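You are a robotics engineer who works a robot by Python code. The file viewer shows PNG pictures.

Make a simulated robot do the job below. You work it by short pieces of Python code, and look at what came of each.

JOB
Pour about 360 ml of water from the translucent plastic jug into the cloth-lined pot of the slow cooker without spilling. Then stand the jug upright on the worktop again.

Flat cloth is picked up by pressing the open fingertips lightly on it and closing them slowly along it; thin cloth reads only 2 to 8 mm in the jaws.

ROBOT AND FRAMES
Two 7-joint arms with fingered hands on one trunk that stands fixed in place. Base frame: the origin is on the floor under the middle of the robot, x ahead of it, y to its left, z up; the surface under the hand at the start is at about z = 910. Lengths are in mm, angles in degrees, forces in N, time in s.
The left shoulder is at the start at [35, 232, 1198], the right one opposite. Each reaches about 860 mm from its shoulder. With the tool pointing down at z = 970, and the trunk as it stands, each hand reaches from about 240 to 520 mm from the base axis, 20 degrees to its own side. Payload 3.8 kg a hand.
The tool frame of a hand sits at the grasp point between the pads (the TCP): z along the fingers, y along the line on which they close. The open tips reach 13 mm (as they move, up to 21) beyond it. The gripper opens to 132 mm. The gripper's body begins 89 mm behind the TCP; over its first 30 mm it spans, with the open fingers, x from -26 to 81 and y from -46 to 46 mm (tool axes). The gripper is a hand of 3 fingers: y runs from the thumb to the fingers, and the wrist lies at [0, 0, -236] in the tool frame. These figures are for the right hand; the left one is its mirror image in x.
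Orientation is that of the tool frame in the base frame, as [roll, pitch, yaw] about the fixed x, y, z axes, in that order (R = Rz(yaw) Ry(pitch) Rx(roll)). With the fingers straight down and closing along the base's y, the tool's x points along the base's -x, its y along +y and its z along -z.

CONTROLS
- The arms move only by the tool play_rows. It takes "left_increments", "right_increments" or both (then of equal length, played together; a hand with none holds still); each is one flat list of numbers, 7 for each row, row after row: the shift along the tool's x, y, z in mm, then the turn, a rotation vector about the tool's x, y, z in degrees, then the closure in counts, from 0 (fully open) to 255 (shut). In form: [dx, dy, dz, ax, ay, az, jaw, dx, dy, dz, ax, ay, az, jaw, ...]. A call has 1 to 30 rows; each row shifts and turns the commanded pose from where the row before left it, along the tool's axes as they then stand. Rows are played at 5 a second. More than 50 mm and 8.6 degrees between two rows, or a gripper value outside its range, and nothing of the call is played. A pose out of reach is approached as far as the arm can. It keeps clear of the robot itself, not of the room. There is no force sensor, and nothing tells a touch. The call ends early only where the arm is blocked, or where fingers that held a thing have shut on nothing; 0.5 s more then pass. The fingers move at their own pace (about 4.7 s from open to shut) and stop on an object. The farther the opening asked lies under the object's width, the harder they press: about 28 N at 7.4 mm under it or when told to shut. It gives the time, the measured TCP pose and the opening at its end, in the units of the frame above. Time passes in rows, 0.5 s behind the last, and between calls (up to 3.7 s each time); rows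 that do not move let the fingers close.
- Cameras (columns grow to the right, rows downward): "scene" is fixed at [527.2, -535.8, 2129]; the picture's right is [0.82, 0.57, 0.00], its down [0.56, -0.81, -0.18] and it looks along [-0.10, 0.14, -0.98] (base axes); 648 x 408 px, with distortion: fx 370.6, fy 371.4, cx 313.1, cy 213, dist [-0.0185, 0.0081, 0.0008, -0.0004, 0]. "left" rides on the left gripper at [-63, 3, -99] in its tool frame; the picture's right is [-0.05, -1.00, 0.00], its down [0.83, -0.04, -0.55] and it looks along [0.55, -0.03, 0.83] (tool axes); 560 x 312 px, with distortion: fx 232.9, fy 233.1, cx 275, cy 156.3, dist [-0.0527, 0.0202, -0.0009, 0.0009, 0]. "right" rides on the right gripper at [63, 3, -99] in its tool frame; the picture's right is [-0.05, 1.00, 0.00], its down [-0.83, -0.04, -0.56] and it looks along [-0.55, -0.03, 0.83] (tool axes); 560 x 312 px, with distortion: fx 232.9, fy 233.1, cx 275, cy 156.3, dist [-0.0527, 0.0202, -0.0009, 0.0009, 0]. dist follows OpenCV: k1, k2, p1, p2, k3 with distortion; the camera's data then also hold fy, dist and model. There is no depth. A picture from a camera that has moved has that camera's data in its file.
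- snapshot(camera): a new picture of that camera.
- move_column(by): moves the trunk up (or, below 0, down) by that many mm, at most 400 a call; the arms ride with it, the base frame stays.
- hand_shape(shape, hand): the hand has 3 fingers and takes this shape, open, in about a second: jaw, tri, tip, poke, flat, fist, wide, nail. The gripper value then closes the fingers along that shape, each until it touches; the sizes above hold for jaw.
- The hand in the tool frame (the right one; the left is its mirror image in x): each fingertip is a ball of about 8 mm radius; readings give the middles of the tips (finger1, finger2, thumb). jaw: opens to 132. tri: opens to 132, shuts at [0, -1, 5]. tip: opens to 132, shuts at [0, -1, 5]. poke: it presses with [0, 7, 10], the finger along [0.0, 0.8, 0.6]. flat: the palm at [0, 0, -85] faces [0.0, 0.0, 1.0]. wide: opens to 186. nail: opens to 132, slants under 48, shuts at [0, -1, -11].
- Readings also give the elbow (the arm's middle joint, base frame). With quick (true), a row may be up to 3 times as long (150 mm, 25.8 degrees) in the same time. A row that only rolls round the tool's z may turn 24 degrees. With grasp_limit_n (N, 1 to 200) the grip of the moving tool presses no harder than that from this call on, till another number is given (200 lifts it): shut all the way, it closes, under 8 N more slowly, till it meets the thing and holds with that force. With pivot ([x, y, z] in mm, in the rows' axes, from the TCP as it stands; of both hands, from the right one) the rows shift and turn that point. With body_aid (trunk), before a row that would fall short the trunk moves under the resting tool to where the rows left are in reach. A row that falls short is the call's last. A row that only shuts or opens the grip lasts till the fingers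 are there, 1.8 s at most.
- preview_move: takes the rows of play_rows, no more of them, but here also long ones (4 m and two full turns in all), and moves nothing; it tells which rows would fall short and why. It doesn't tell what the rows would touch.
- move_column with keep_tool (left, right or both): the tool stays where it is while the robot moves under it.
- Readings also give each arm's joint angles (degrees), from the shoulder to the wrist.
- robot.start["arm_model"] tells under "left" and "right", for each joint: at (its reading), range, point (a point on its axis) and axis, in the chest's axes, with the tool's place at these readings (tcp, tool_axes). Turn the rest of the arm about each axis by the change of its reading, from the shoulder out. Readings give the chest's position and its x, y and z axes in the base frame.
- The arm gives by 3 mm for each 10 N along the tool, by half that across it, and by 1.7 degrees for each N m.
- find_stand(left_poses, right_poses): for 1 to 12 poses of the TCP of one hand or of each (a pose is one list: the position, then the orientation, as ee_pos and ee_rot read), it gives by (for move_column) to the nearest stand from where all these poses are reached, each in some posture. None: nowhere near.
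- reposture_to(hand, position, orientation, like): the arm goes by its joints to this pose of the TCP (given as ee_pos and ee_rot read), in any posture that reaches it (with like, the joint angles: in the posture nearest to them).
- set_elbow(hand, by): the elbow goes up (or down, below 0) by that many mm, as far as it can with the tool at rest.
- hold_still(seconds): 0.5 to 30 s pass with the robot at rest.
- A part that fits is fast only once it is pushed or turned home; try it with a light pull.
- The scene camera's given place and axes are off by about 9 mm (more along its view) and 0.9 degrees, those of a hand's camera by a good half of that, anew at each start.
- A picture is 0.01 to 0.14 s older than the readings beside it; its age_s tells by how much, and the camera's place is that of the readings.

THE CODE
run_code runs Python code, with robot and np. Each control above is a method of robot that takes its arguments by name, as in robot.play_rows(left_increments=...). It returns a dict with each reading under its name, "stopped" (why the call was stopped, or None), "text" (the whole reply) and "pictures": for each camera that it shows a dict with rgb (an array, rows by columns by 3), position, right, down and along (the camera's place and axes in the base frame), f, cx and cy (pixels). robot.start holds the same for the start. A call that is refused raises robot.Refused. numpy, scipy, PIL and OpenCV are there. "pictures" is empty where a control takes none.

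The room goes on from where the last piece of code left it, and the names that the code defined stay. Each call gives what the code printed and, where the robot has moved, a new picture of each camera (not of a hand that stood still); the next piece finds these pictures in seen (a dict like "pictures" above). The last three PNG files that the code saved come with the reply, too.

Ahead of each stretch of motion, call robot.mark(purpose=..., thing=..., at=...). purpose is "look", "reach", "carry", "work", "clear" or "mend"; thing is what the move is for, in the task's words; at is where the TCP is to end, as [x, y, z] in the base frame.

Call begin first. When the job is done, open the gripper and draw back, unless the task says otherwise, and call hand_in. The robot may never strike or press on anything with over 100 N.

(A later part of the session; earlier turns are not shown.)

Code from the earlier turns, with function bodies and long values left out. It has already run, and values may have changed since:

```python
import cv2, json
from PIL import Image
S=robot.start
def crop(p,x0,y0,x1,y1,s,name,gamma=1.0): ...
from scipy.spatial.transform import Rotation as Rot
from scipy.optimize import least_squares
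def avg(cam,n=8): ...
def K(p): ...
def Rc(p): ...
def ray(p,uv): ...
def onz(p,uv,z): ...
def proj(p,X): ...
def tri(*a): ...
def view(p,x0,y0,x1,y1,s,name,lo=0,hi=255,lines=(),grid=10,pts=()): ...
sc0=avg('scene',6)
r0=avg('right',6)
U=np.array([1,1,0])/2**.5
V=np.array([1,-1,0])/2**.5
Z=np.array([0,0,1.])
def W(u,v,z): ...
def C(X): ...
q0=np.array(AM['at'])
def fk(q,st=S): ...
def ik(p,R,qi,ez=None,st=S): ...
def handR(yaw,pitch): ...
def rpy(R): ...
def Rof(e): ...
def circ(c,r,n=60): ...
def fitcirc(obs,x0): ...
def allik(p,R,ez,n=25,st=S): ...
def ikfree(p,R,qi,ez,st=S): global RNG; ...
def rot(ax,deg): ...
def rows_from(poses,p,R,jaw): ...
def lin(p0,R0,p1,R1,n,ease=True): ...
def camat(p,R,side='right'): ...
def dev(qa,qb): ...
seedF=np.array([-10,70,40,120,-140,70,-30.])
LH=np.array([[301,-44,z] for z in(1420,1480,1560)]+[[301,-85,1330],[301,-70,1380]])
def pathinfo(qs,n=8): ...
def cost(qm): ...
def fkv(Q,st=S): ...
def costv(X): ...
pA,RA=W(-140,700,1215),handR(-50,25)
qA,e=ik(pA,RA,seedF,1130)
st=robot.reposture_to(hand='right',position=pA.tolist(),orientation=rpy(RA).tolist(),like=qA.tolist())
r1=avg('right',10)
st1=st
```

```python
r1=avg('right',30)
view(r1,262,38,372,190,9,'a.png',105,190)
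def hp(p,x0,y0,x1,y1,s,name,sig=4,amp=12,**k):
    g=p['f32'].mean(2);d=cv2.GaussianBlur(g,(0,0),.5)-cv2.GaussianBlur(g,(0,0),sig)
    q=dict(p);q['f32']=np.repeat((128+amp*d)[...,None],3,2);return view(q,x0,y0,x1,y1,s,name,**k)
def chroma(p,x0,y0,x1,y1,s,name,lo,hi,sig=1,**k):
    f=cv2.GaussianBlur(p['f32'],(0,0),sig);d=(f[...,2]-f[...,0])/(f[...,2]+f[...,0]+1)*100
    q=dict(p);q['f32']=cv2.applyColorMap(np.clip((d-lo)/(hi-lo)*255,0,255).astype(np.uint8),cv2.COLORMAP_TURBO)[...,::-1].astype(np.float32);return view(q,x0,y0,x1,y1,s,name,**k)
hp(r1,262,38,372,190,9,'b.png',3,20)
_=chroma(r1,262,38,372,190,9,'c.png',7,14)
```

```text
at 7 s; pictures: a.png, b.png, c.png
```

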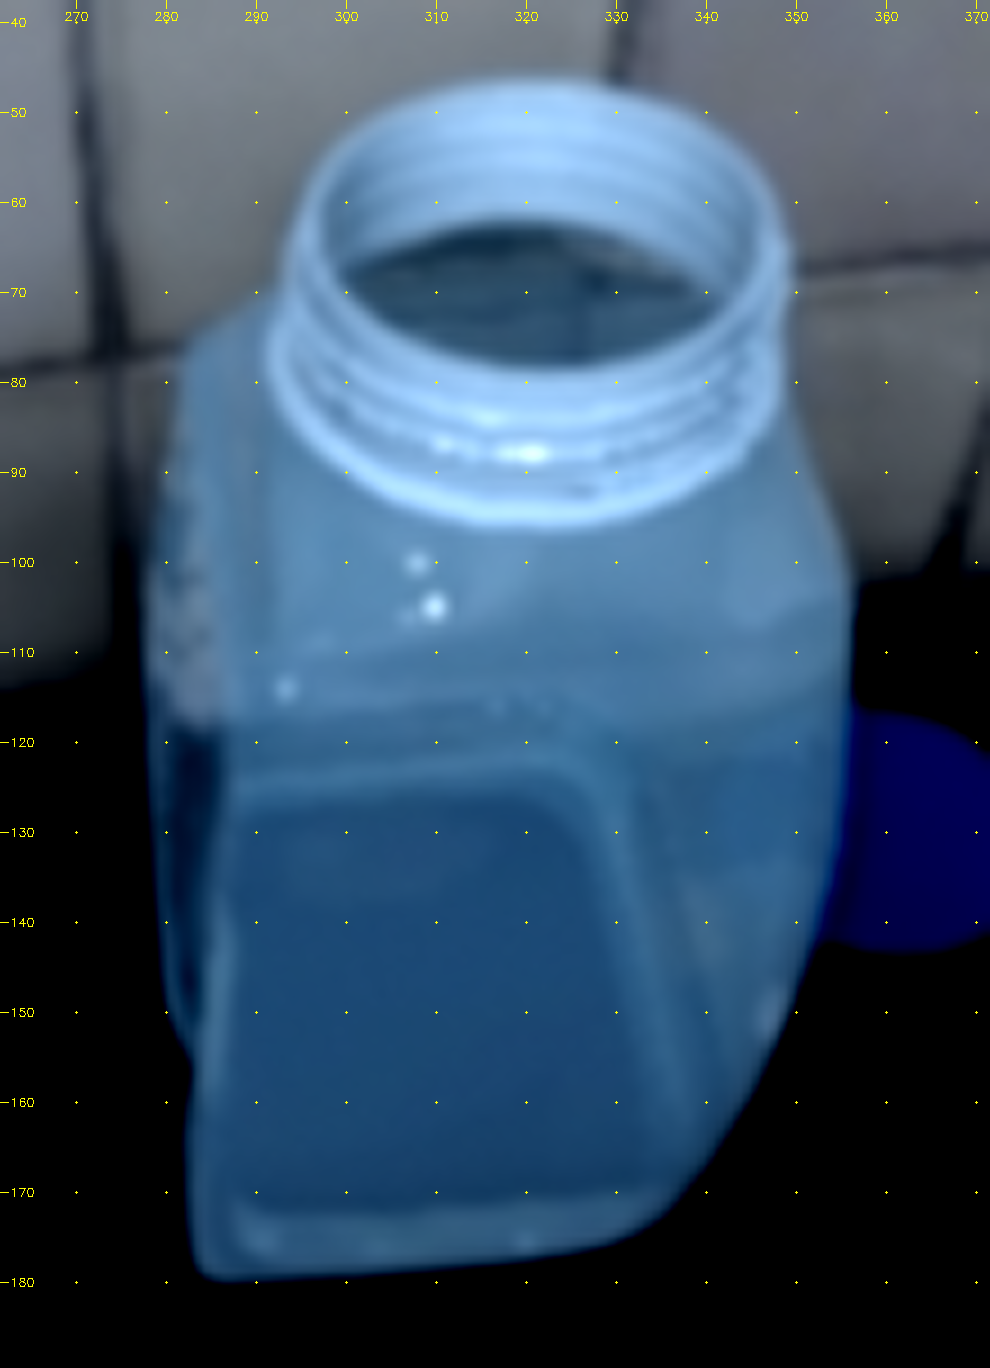

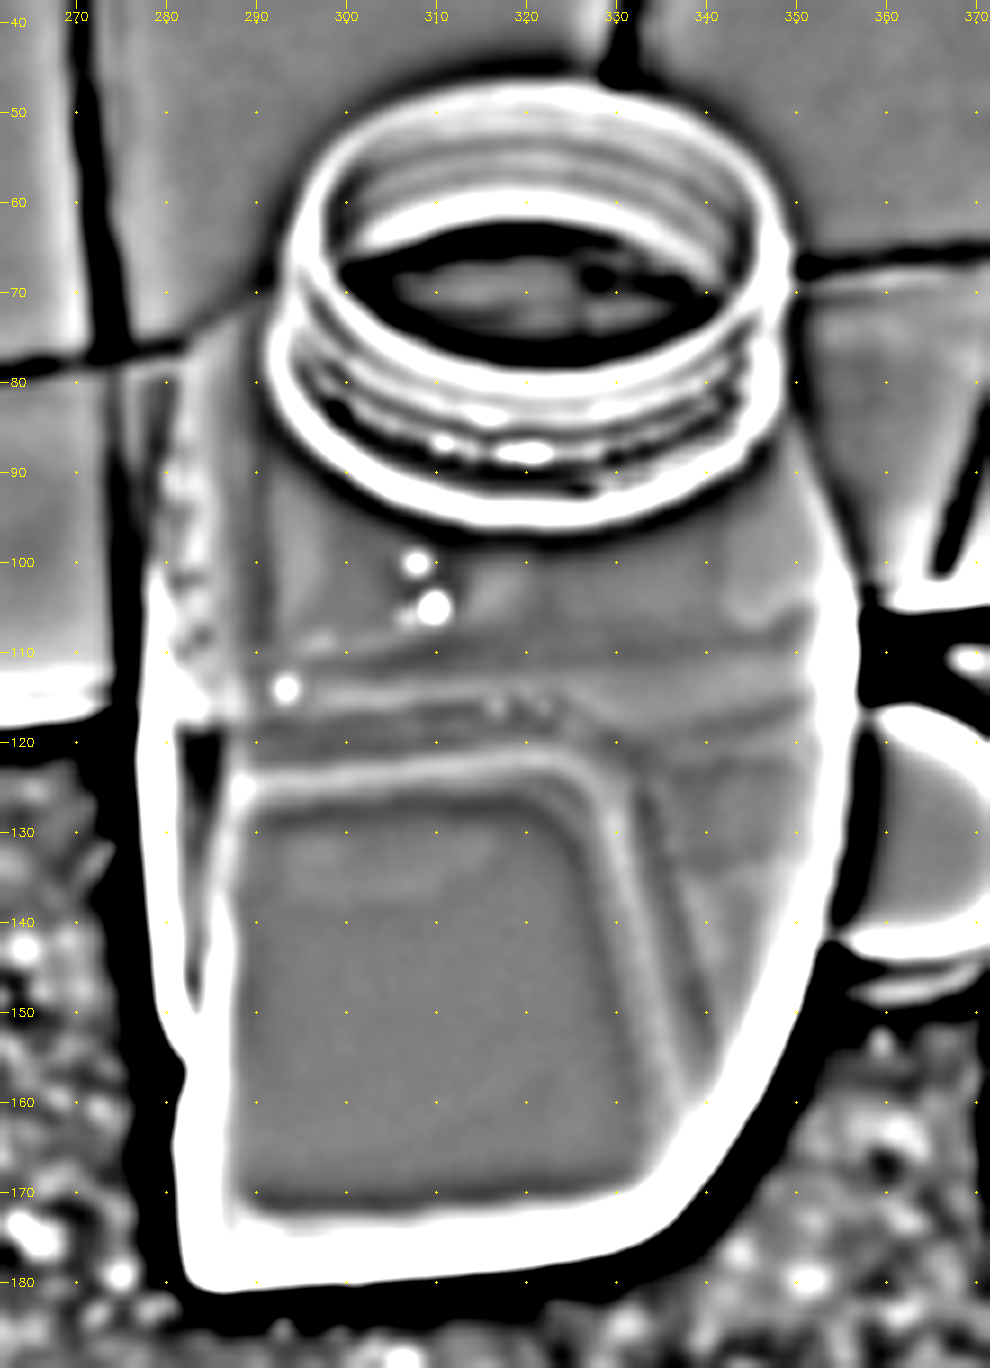

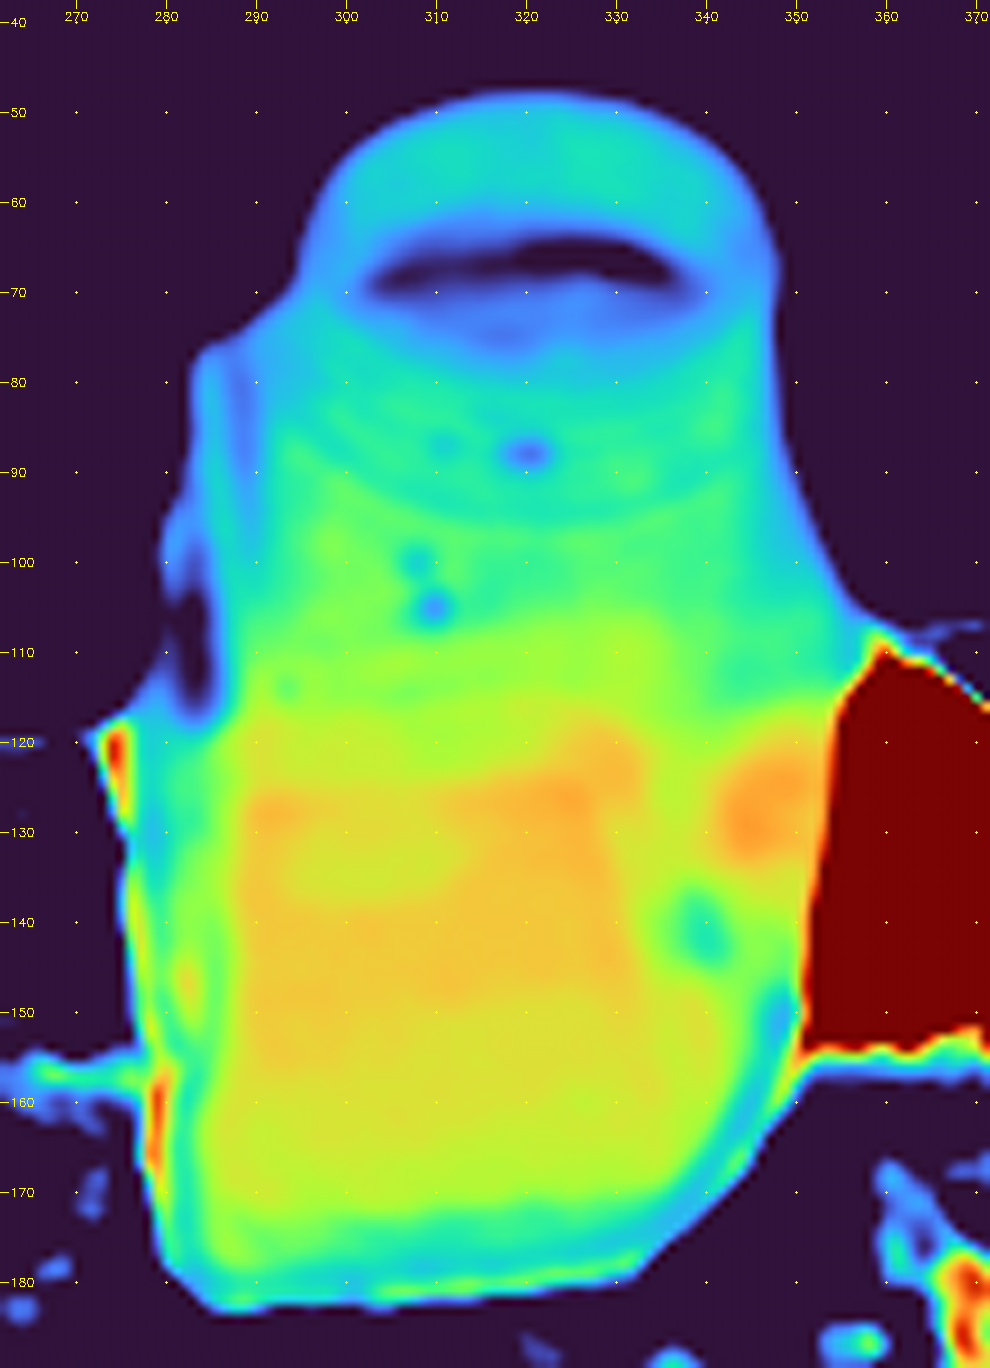

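```python
r0_=r0
for n,a,b in [('far-right',(104,137),(326,128.5)),('near-left',(146.5,135),(288,171.5)),('near-right',(116,114),(335,169.5)),('base NL',(155.5,130.5),(283,180)),('cap',(80,116.5),(358.5,129.5)),('spoon',(125,45),(394,258)),('plug',(176,246),(135,61))]:
    X,e=tri((r0,a),(r1,b));print(n,C(X),e)
x,f=fitcirc([(r1,[(296,62),(347,62),(321,47),(322,80.5)]),(r0,[(56.5,174),(79,191.5),(68,167),(90,185)])],[470,-755,1135,33]);print(C(x[:3]),x[3],f)
neck=x
print(C(onz(r1,[(283,180),(300,180.5),(325,177.5),(336,173)],910)))
def rect(p,plane,a0,a1,b0,b1,val,s=4):
    A,B=np.meshgrid(np.arange(a0,a1,np.sign(a1-a0)/s),np.arange(b0,b1,np.sign(b1-b0)/s))
    if plane=='v': X=A[...,None]*U+val*V+B[...,None]*Z
    elif plane=='z': X=A[...,None]*U+B[...,None]*V+val*Z
    else: X=val*U+A[...,None]*V+B[...,None]*Z
    uv=pj(p,X).astype(np.float32)
    return cv2.remap(p['f32'],uv[...,0],uv[...,1],cv2.INTER_CUBIC)
def pj(p,X):
    c=(X-p['position'])@Rc(p).T;x=c[...,0]/c[...,2];y=c[...,1]/c[...,2];r2=x*x+y*y;k1,k2,p1,p2,_=p['dist'];g=1+k1*r2+k2*r2*r2
    return np.stack([p['f']*(x*g+2*p1*x*y+p2*(r2+2*x*x))+p['cx'],p['fy']*(y*g+p1*(r2+2*y*y)+2*p2*x*y)+p['cy']],-1)
def lv(im,lo,hi): return np.clip((im-lo)/(hi-lo)*255,0,255).astype(np.uint8)
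def gridify(im,a0,a1,b0,b1,s=4,step=20):
    im=np.ascontiguousarray(im)
    for a in range(int(np.ceil(min(a0,a1)/step))*step,int(max(a0,a1)),step):
        u=int(abs(a-a0)*s);cv2.putText(im,str(a),(u-14,12),0,.4,(255,255,0),1)
        for b in range(int(np.ceil(min(b0,b1)/step))*step,int(max(b0,b1)),step):
            v=int(abs(b-b0)*s);cv2.circle(im,(u,v),1,(255,255,0),-1);cv2.putText(im,str(b),(0,v+4),0,.4,(255,255,0),1)
    return im
Image.fromarray(np.hstack([gridify(lv(rect(p,'v',-110,-290,1220,890,822),90,190),-110,-290,1220,890) for p in (r0,r1)])).save('a.png')
sc1=avg('scene',30)
Image.fromarray(np.hstack([gridify(lv(rect(p,'z',-110,-290,1000,790,920,3),lo,190),-110,-290,1000,790,3) for p,lo in ((r0,90),(r1,90),(sc1,50))])).save('b.png')
_=hp(sc1,222,300,290,365,14,'c.png',2,10)
```

```text
far-right [-234.7  878.3  986.3] [4.4, 4.4]
near-left [-159.1  818.7  961.3] [4.4, 4.4]
near-right [-235.4  802.4  977.9] [2.4, 2.4]
base NL [-150.8  825.2  916.8] [4.0, 4.0]
cap [-309.2  893.9  951.1] [1.7, 1.7]
spoon [-297.6  665.1  934.1] [4.7, 4.7]
plug [  79.2 1011.8 1074. ] [1.6, 1.6]
[-194.8  824.1 1168. ] 26.55946750221842 [-4.8  0.7 -0.6 -1.8 -0.9  2.9  1.2  3.4]
[[-154.9  827.7  910. ]
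 [-186.8  822.4  910. ]
 [-234.9  822.2  910. ]
 [-257.8  828.8  910. ]]
at 7 s; pictures: a.png, b.png, c.png
```

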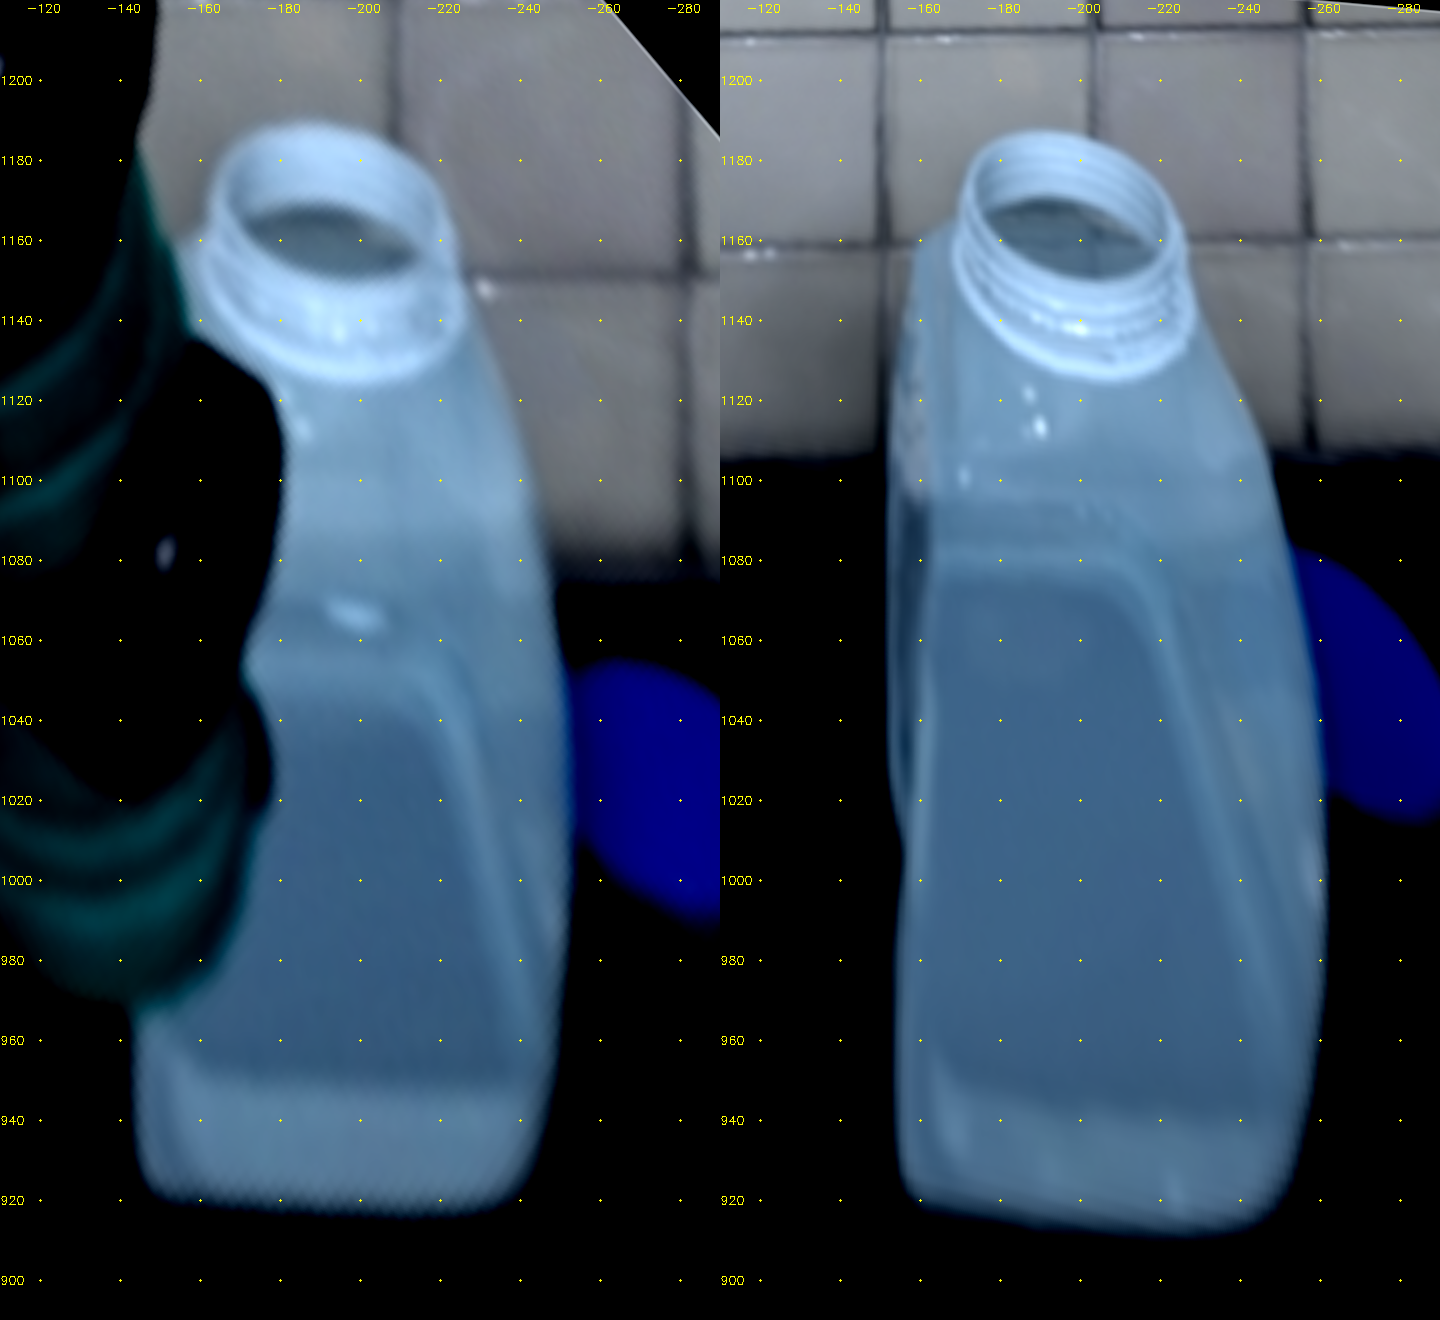

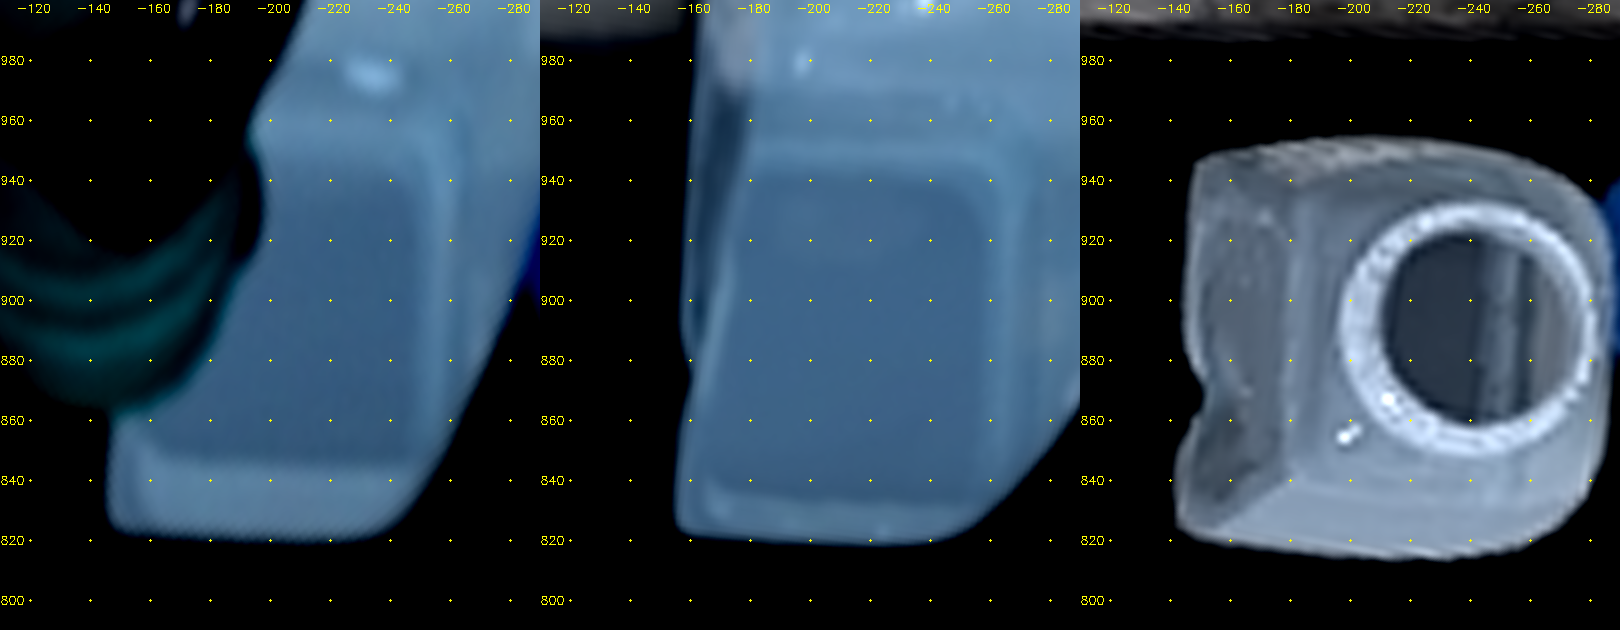

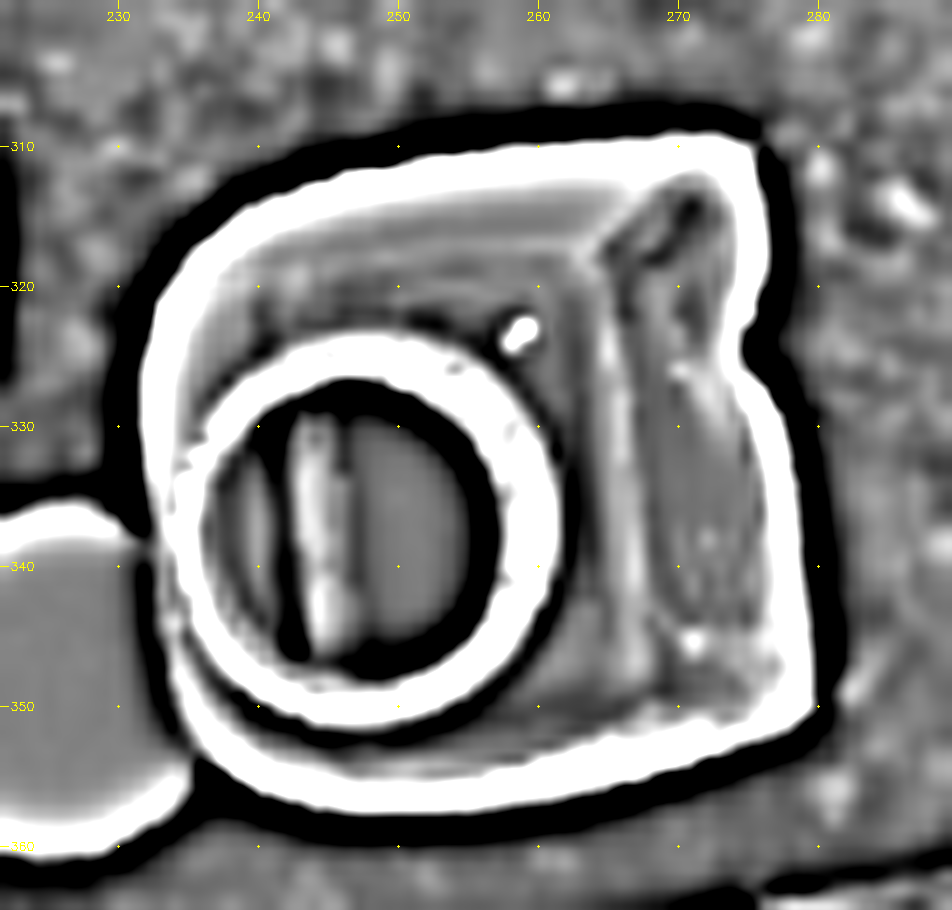

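```python
def pose(st,side='right'): return np.array(st[side+'_ee_pos'],float),Rof(st[side+'_ee_rot'])
def toolcam(p,st,side='right'):
    t,R=pose(st,side);c=dict(p);c['position']=R.T@(p['position']-t)
    for k in('right','down','along'):c[k]=R.T@p[k]
    return c
tc=toolcam(r1,st1);print(tc['position'])
def onx(p,uv,x):
    d=ray(p,uv);o=p['position'];return o+d*((x-o[0])/d[...,0:1])
print('thumb',onx(tc,[(122,163.5),(107,211),(146,148),(159,155),(152,180),(152,220),(165,255),(178,305)],10))
print('thumb inner',onx(tc,[(146,148),(159,155),(152,180),(152,220),(165,255),(178,305)],0))
print('f1',onx(tc,[(451,121),(483,169),(407,115),(424,140),(432,185),(415,230),(398,300)],22))
print('f1 inner',onx(tc,[(407,115),(424,140),(432,185),(415,230),(398,300)],12))
view(r1,0,0,560,312,3,'a.png',0,160,grid=50)
t,R=pose(st1)
tips=np.array(st1['right_fingertips'])@R.T+t
_=view(sc1,205,165,315,295,8,'b.png',0,200,pts=list(proj(sc1,tips))+[proj(sc1,t+R@[0,0,-236]),proj(sc1,r1['position'])])
```

```text
[ 62.8   4.6 -98.8]
thumb [[ 10.  -63.3 -20.1]
 [ 10.  -53.  -47.4]
 [ 10.  -58.4  -8. ]
 [ 10.  -49.3 -14.6]
 [ 10.  -44.6 -32. ]
 [ 10.  -35.8 -51.6]
 [ 10.  -26.9 -63.6]
 [ 10.  -19.2 -75.8]]
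thumb inner [[  0.  -70.4   9.2]
 [ -0.  -59.5   1.4]
 [  0.  -53.9 -19.4]
 [  0.  -43.4 -42.7]
 [  0.  -32.9 -57. ]
 [  0.  -23.8 -71.5]]
f1 [[ 22.   70.  -18.5]
 [ 22.   60.1 -48.5]
 [ 22.   56.3 -11.4]
 [ 22.   52.5 -31.6]
 [ 22.   42.8 -54. ]
 [ 22.   31.7 -67.6]
 [ 22.   22.4 -81.1]]
f1 inner [[ 12.   69.   10. ]
 [ 12.   64.3 -15.2]
 [ 12.   52.1 -43. ]
 [ 12.   38.3 -60. ]
 [ 12.   26.7 -76.8]]
at 7 s; pictures: a.png, b.png
```

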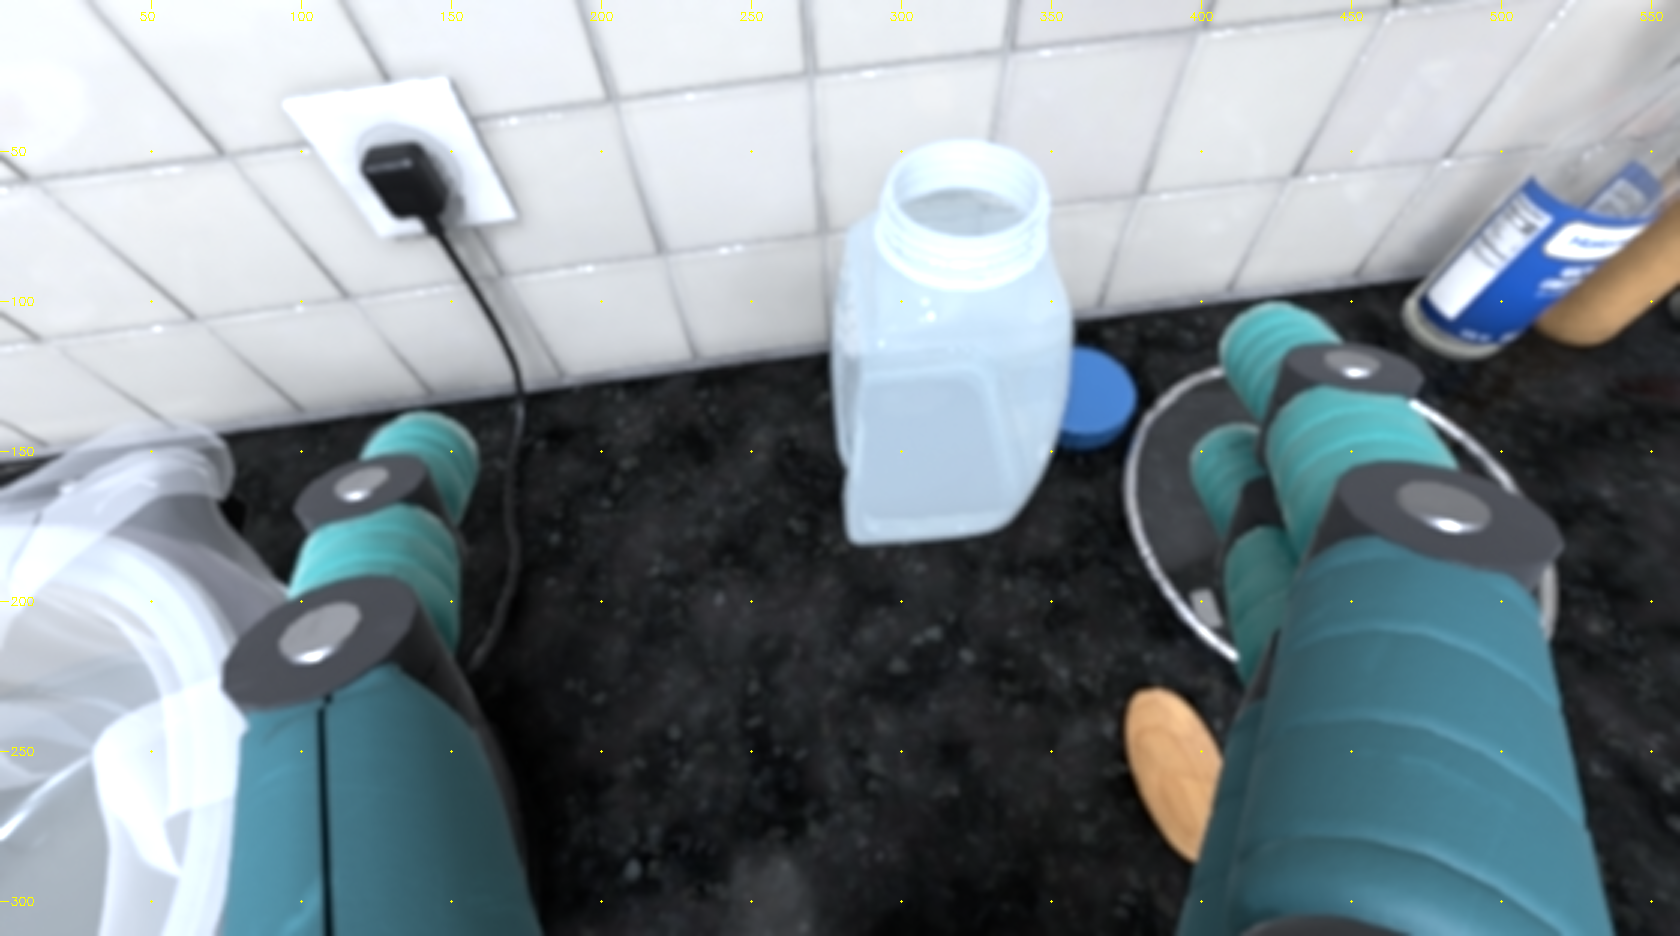

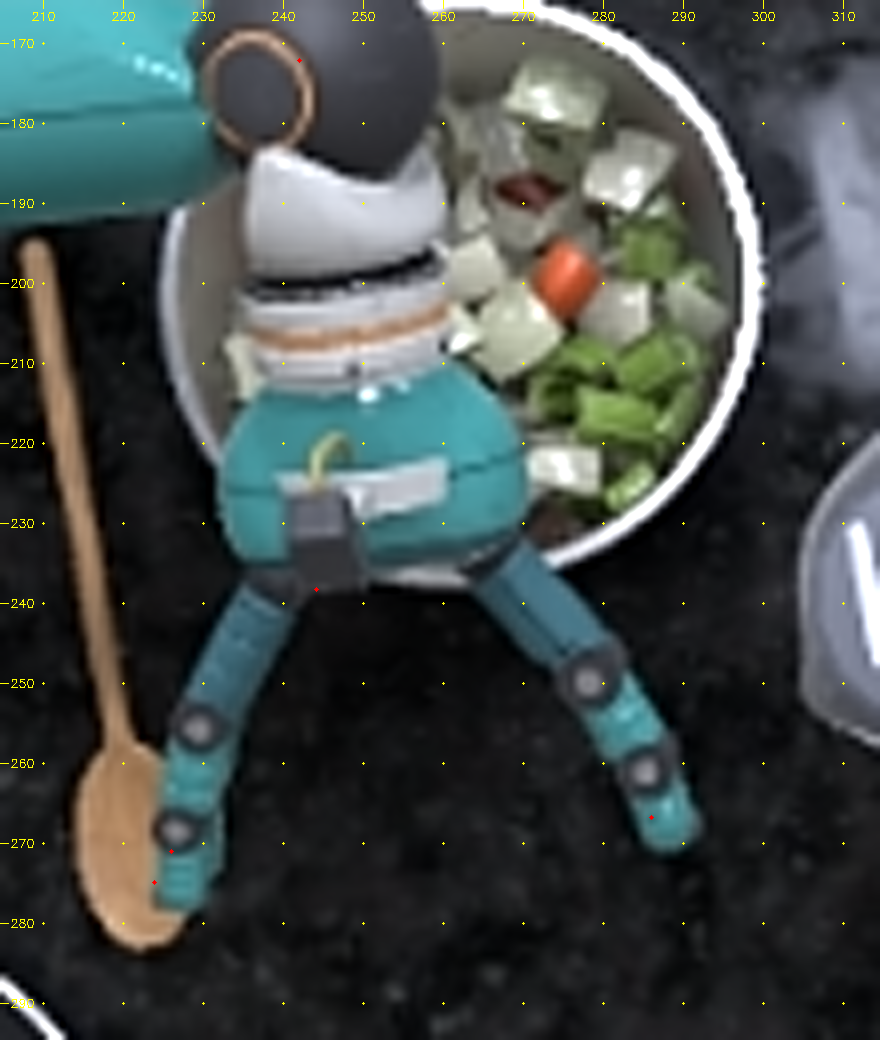

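```python
def adj(p,d):
    c=dict(p);M=Rc(p);c['position']=np.array(p['position'],float)+M.T@d[:3]
    M2=Rot.from_rotvec(np.radians(d[3:])).as_matrix().T@M
    c['right'],c['down'],c['along']=M2;return c
def planeimg(p,z=910,s=.5):
    A,B=np.meshgrid(np.arange(-600,600,1/s),np.arange(350,985,1/s));X=A[...,None]*U+B[...,None]*V+z*Z
    uv=pj(p,X).astype(np.float32);h,w=p['rgb'].shape[:2]
    c=(X-p['position'])@Rc(p).T
    ok=(uv[...,0]>2)&(uv[...,0]<w-3)&(uv[...,1]>2)&(uv[...,1]<h-3)&(c[...,2]>50)&(np.abs(c[...,0]/c[...,2])<1.4)
    im=cv2.remap(p['f32'],uv[...,0],uv[...,1],cv2.INTER_CUBIC);g=im.mean(2)
    ok&=(g<48)&(im.max(2)-im.min(2)<11)
    return cv2.GaussianBlur(g,(0,0),1.2)-cv2.GaussianBlur(np.minimum(g,45),(0,0),6),cv2.erode(ok.astype(np.uint8),np.ones((5,5)))>0,uv
def matchplane(pa,pb,h=14,sr=12,th=.7):
    a,oa,ua=planeimg(pa);b,ob,ub=planeimg(pb);out=[]
    for y in range(h+sr,a.shape[0]-h-sr,14):
        for x in range(h+sr,a.shape[1]-h-sr,14):
            if not oa[y-h:y+h+1,x-h:x+h+1].all():continue
            m=cv2.matchTemplate(b[y-h-sr:y+h+sr+1,x-h-sr:x+h+sr+1],a[y-h:y+h+1,x-h:x+h+1],cv2.TM_CCOEFF_NORMED)
            j,i=np.unravel_index(m.argmax(),m.shape)
            if m.max()<th or min(i,j)==0 or max(i,j)==2*sr:continue
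            if not ob[y+j-sr-h:y+j-sr+h+1,x+i-sr-h:x+i-sr+h+1].all():continue
            dx=.5*(m[j,i-1]-m[j,i+1])/(m[j,i-1]-2*m[j,i]+m[j,i+1]);dy=.5*(m[j-1,i]-m[j+1,i])/(m[j-1,i]-2*m[j,i]+m[j+1,i])
            q=[cv2.getRectSubPix(np.ascontiguousarray(ub[...,k]),(1,1),(float(x+i-sr+dx),float(y+j-sr+dy)))[0,0] for k in(0,1)]
            out.append([*ua[y,x],*q])
    return np.array(out).reshape(-1,4)
PI={'sc0':(sc0,'s'),'sc1':(sc1,'s'),'r0':(r0,'r'),'r1':(r1,'r')}
MT={(a,b):matchplane(PI[a][0],PI[b][0]) for a,b in [('r0','sc1'),('r1','sc1'),('r0','r1')]}
print({k:len(v) for k,v in MT.items()})
t,R=pose(st1);tips=np.array(st1['right_fingertips'])@R.T+t
KN=[('sc1',tips[2],(288.3,267.6),.7),('sc1',tips[0],(227.2,274.8),.7),('sc1',t+R@[0,0,-236],(244.5,172.5),1.5)]
t_,R_=pose(S,'left');KN.append(('sc0',np.array(S['left_fingertips'][2])@R_.T+t_,(335.6,79),1.0))
t_,R_=pose(S);KN.append(('sc0',np.array(S['right_fingertips'][2])@R_.T+t_,(244.5,165.5),1.5))
FREE=[[('sc1',(225.9,348.1)),('r0',(80,116.5)),('r1',(358.5,129))],[('sc1',(246.3,338.6)),('r0',(73.5,179)),('r1',(321.3,62.3))],[('sc1',(221.5,270.3)),('r0',(125,45)),('r1',(394,258))]]
def calib():
    def f(x):
        cams={k:adj(p,x[:6] if w=='s' else x[6:12] if w=='r' else x[13:19]) for k,(p,w) in PI.items()};r=[x[:12]/([7,7,10,.6,.6,.6]+[3.5,3.5,3.5,.4,.4,.4]),[(x[12]-910)/4],x[13:19]/[3.5,3.5,3.5,.4,.4,.4]]
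        for (a,b),m in MT.items():
            if len(m): r.append(((pj(cams[b],onz(cams[a],m[:,:2],x[12]))-m[:,2:])/(.4*max(1,len(m)/12)**.5)).ravel())
        for k,X,uv,s in KN:r.append((proj(cams[k],X)-uv)/s)
        for ob in FREE:
            X,_=tri(*[(cams[k],uv) for k,uv in ob]);r+=[(proj(cams[k],X)-uv)/1. for k,uv in ob]
        return np.concatenate(r)
    s=least_squares(f,np.r_[np.zeros(12),910,np.zeros(6)],loss='soft_l1');print(np.round(s.x,2).tolist(),'rms',np.sqrt((s.fun**2).mean()),s.fun[-28:]);return s.x
cal=calib()
CS=lambda p:adj(p,cal[:6]);CR=lambda p:adj(p,cal[6:12]);CL=lambda p:adj(p,cal[13:19])
for ob in FREE:
    X,e=tri(*[((CS if k[0]=='s' else CR)(PI[k][0]),uv) for k,uv in ob]);print(C(X),e)
print(proj(CR(r1),tips),proj(r1,tips))
```

```text
{('r0', 'sc1'): 32, ('r1', 'sc1'): 39, ('r0', 'r1'): 40}
[1.55, -2.44, -4.73, -0.08, -0.41, 0.21, -2.48, 0.78, -1.03, 0.11, -0.14, 0.71, 911.93, 0.0, 0.0, 0.0, 0.0, 0.0, 0.0] rms 0.30998343896320857 [ 0.2 -0.9 -0.6  0.6 -0.1  0.4  0.4 -0.3  0.5 -0.4 -0.2  0.2  0.8  0.7  0.8  0.3  0.1  0.  -0.1  0.3  0.3  0.4 -0.2 -0.4 -0.2 -0.2 -1.  -1. ]
[-319.8  908.8  929.3] [0.7, 2.2, 1.7]
[-209.9  867.9 1133.5] [0.2, 0.5, 0.6]
[-301.8  667.   920. ] [1.5, 0.5, 1.9]
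[[427.8 115.4]
 [413.1 156.5]
 [139.7 154.4]] [[424.  118.1]
 [409.1 159.2]
 [133.4 153.7]]
at 7 s; pictures: none, as the robot has not moved
```

```python
SIL={'sc1':[(231.5,327),(232.5,321),(235.5,317),(240,314),(246,311.8),(255,310.2),(263,309.4),(271,309),(275,310),(276.3,316),(276,320),(274.6,324),(276.5,328),(278,332),(279,341),(279.7,348),(279,350.7),(272,353.6),(264,356),(255,357.5),(248,357.5),(242,356.4),(237,354),(234.5,350),(233,343),(232,335)],
'r1':[(283.5,180.3),(281.8,177),(280.9,165),(281.8,156),(279.3,151),(277.5,138),(276.6,120),(277.2,105),(279,92),(280.8,84),(281.5,76.5),(286,73),(292.5,69.5),(293.8,62),(297,55.5),(303,50),(312,46.7),(322,46),(332,47.5),(341,52),(347,58),(349.7,65),(349,74),(348.7,82),(351.5,90),(356,101),(357.5,109),(357,120),(355.7,131),(353.3,142),(350.5,152),(346,161),(341,168.5),(336,174),(330,177),(320,178.5),(300,180.5),(287,181.3)],
'r0':[(155.5,131),(153.5,128),(140,119),(127,110.5),(122,109),(117,109.7),(105,115),(95,120.5),(85,129),(77,137.5),(70,147),(65,157),(62,164),(58,168),(55.5,174),(57,181),(63,187),(71,191),(80,192.3),(88,190.5),(93,187),(99,187),(160,200),(170,150),(150.5,139.5),(153.5,135.5)]}
def camof(k): p,w=PI[k];return {'s':CS,'r':CR,'l':CL}[w](p)
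def inside(k,X):
    m=np.zeros((408*4,648*4),np.uint8);cv2.fillPoly(m,[(np.array(SIL[k])*4).round().astype(np.int32)],1)
    uv=(pj(camof(k),X)*4).round().astype(int);return m[np.clip(uv[...,1],0,1631),np.clip(uv[...,0],0,2591)]
A,B=np.meshgrid(np.arange(-130,-300,-.5),np.arange(970,790,-.5));ims=[]
for z in (920,950,980,1010,1035,1055,1075,1090,1100,1110,1120,1130):
    X=A[...,None]*U+B[...,None]*V+z*Z
    m=np.stack([inside(k,X) for k in SIL],-1);im=(m*90+m.all(-1,keepdims=True)*90).astype(np.uint8)
    im=gridify(im,-130,-300,970,790,2);cv2.putText(im,str(z),(140,180),0,.7,(255,0,0),2);ims.append(im)
Image.fromarray(np.vstack([np.hstack(ims[i:i+4]) for i in(0,4,8)])).save('a.png')
```

```text
at 7 s; pictures: a.png
```

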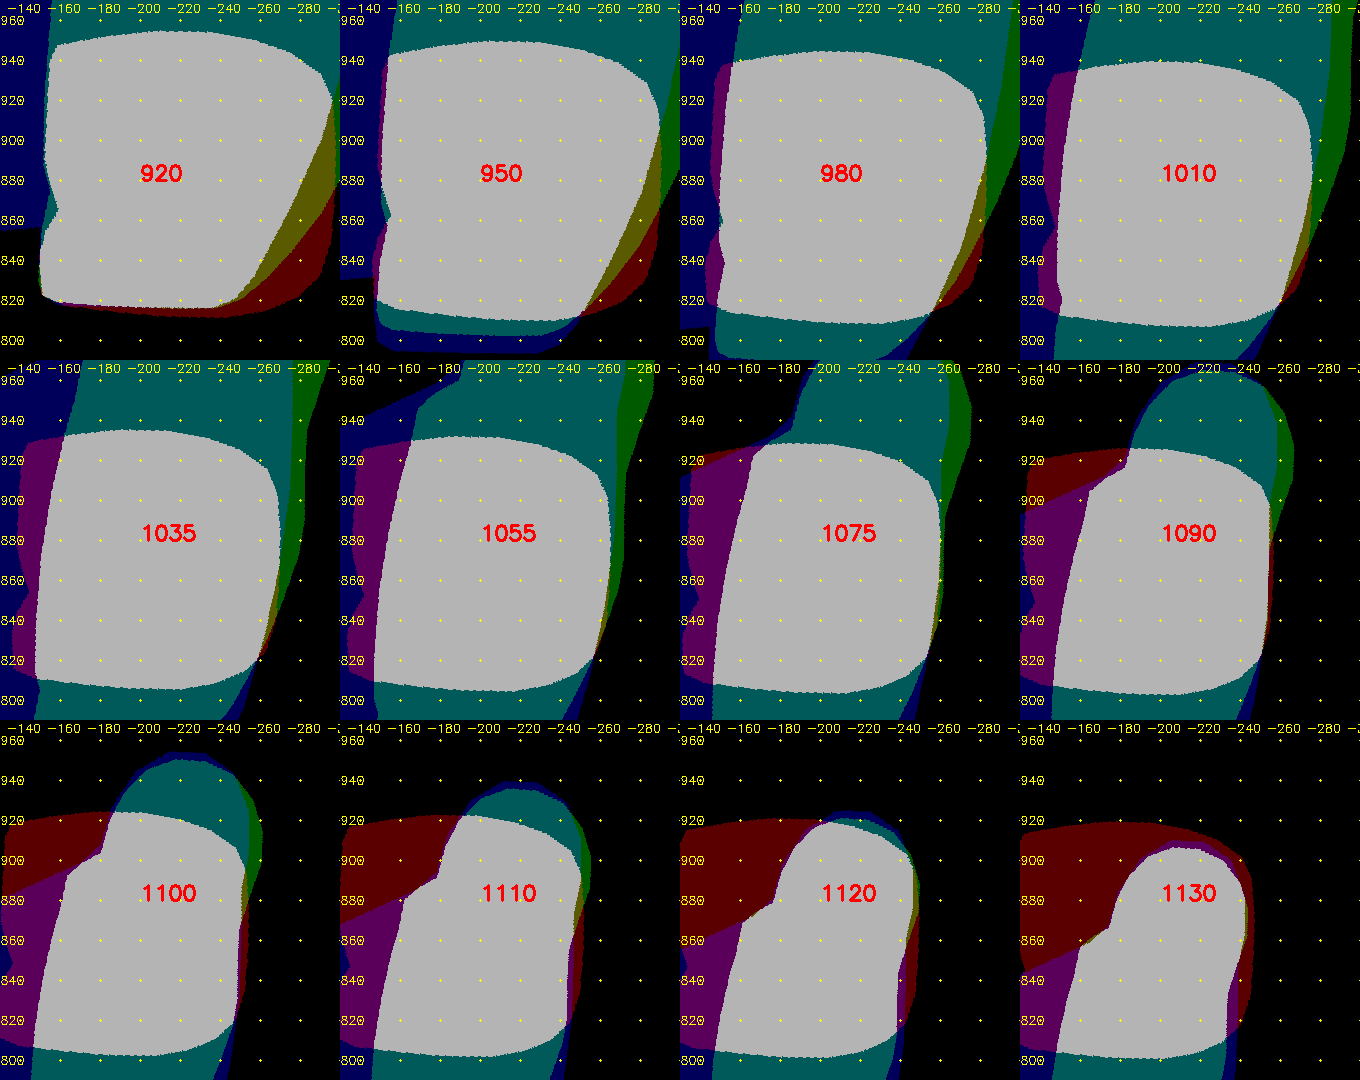

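```python
RG=handR(-46,45);pG=W(-208,863,1064)
pP=pG-115*RG[:,2]
p,R=pose(st1)
rows=rows_from(lin(p,R,pP,RG,8),p,R,0)
pv=robot.preview_move(right_increments=rows_from(lin(p,R,pP,RG,8)+lin(pP,RG,pG,RG,5),p,R,0));print(pv['text'])
print(ik(pG,RG,np.array(st1['right_joint angles']),1200))
def brief(st,side='right'):
    print(st['stopped'],st['clock'],'pos',st[side+'_ee_pos'],C(st[side+'_ee_pos']),'rot',st[side+'_ee_rot'],'open',st[side+'_opening'],'\n tips',st[side+'_fingertips'],'\n q',st[side+'_joint angles'],'elbow',C(st[side+'_elbow']),'chest',st['chest position'])
if 'fall short' not in pv['text'] or 'no row' in pv['text']:
    robot.mark(purpose='reach',thing='translucent plastic jug',at=pP.tolist())
    st2=robot.play_rows(right_increments=rows);brief(st2)
    r2=avg('right',30)
    _=view(r2,180,0,390,190,6,'a.png',90,200)
```

```text
every row is in reach
right fingertips at the last pose, as now bent (base frame): [[418.0, -818.0, 1069.0], [406.0, -806.0, 1052.0], [519.0, -708.0, 1061.0]]
(array([   4.9,   95.8,   11.2,   78.7, -114.9,   60.6,  -46.2]), np.float64(0.0006564057970895544))
None 8.9 pos [406.4, -699.7, 1144.3] [-207.4  782.1 1144.3] rot [179.7, -45.0, -45.9] open 131.9 
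 tips [[12.4, 74.8, 4.8], [-12.6, 74.5, 5.7], [-0.4, -75.3, 4.4]] 
 q [-16.8, 91.4, 49.8, 95.7, -117.5, 80.7, -44.8] elbow [-388.8  409.3 1198.8] chest [-3.8, -0.8, 1170.7]
at 9 s; pictures: scene, right, a.png
```

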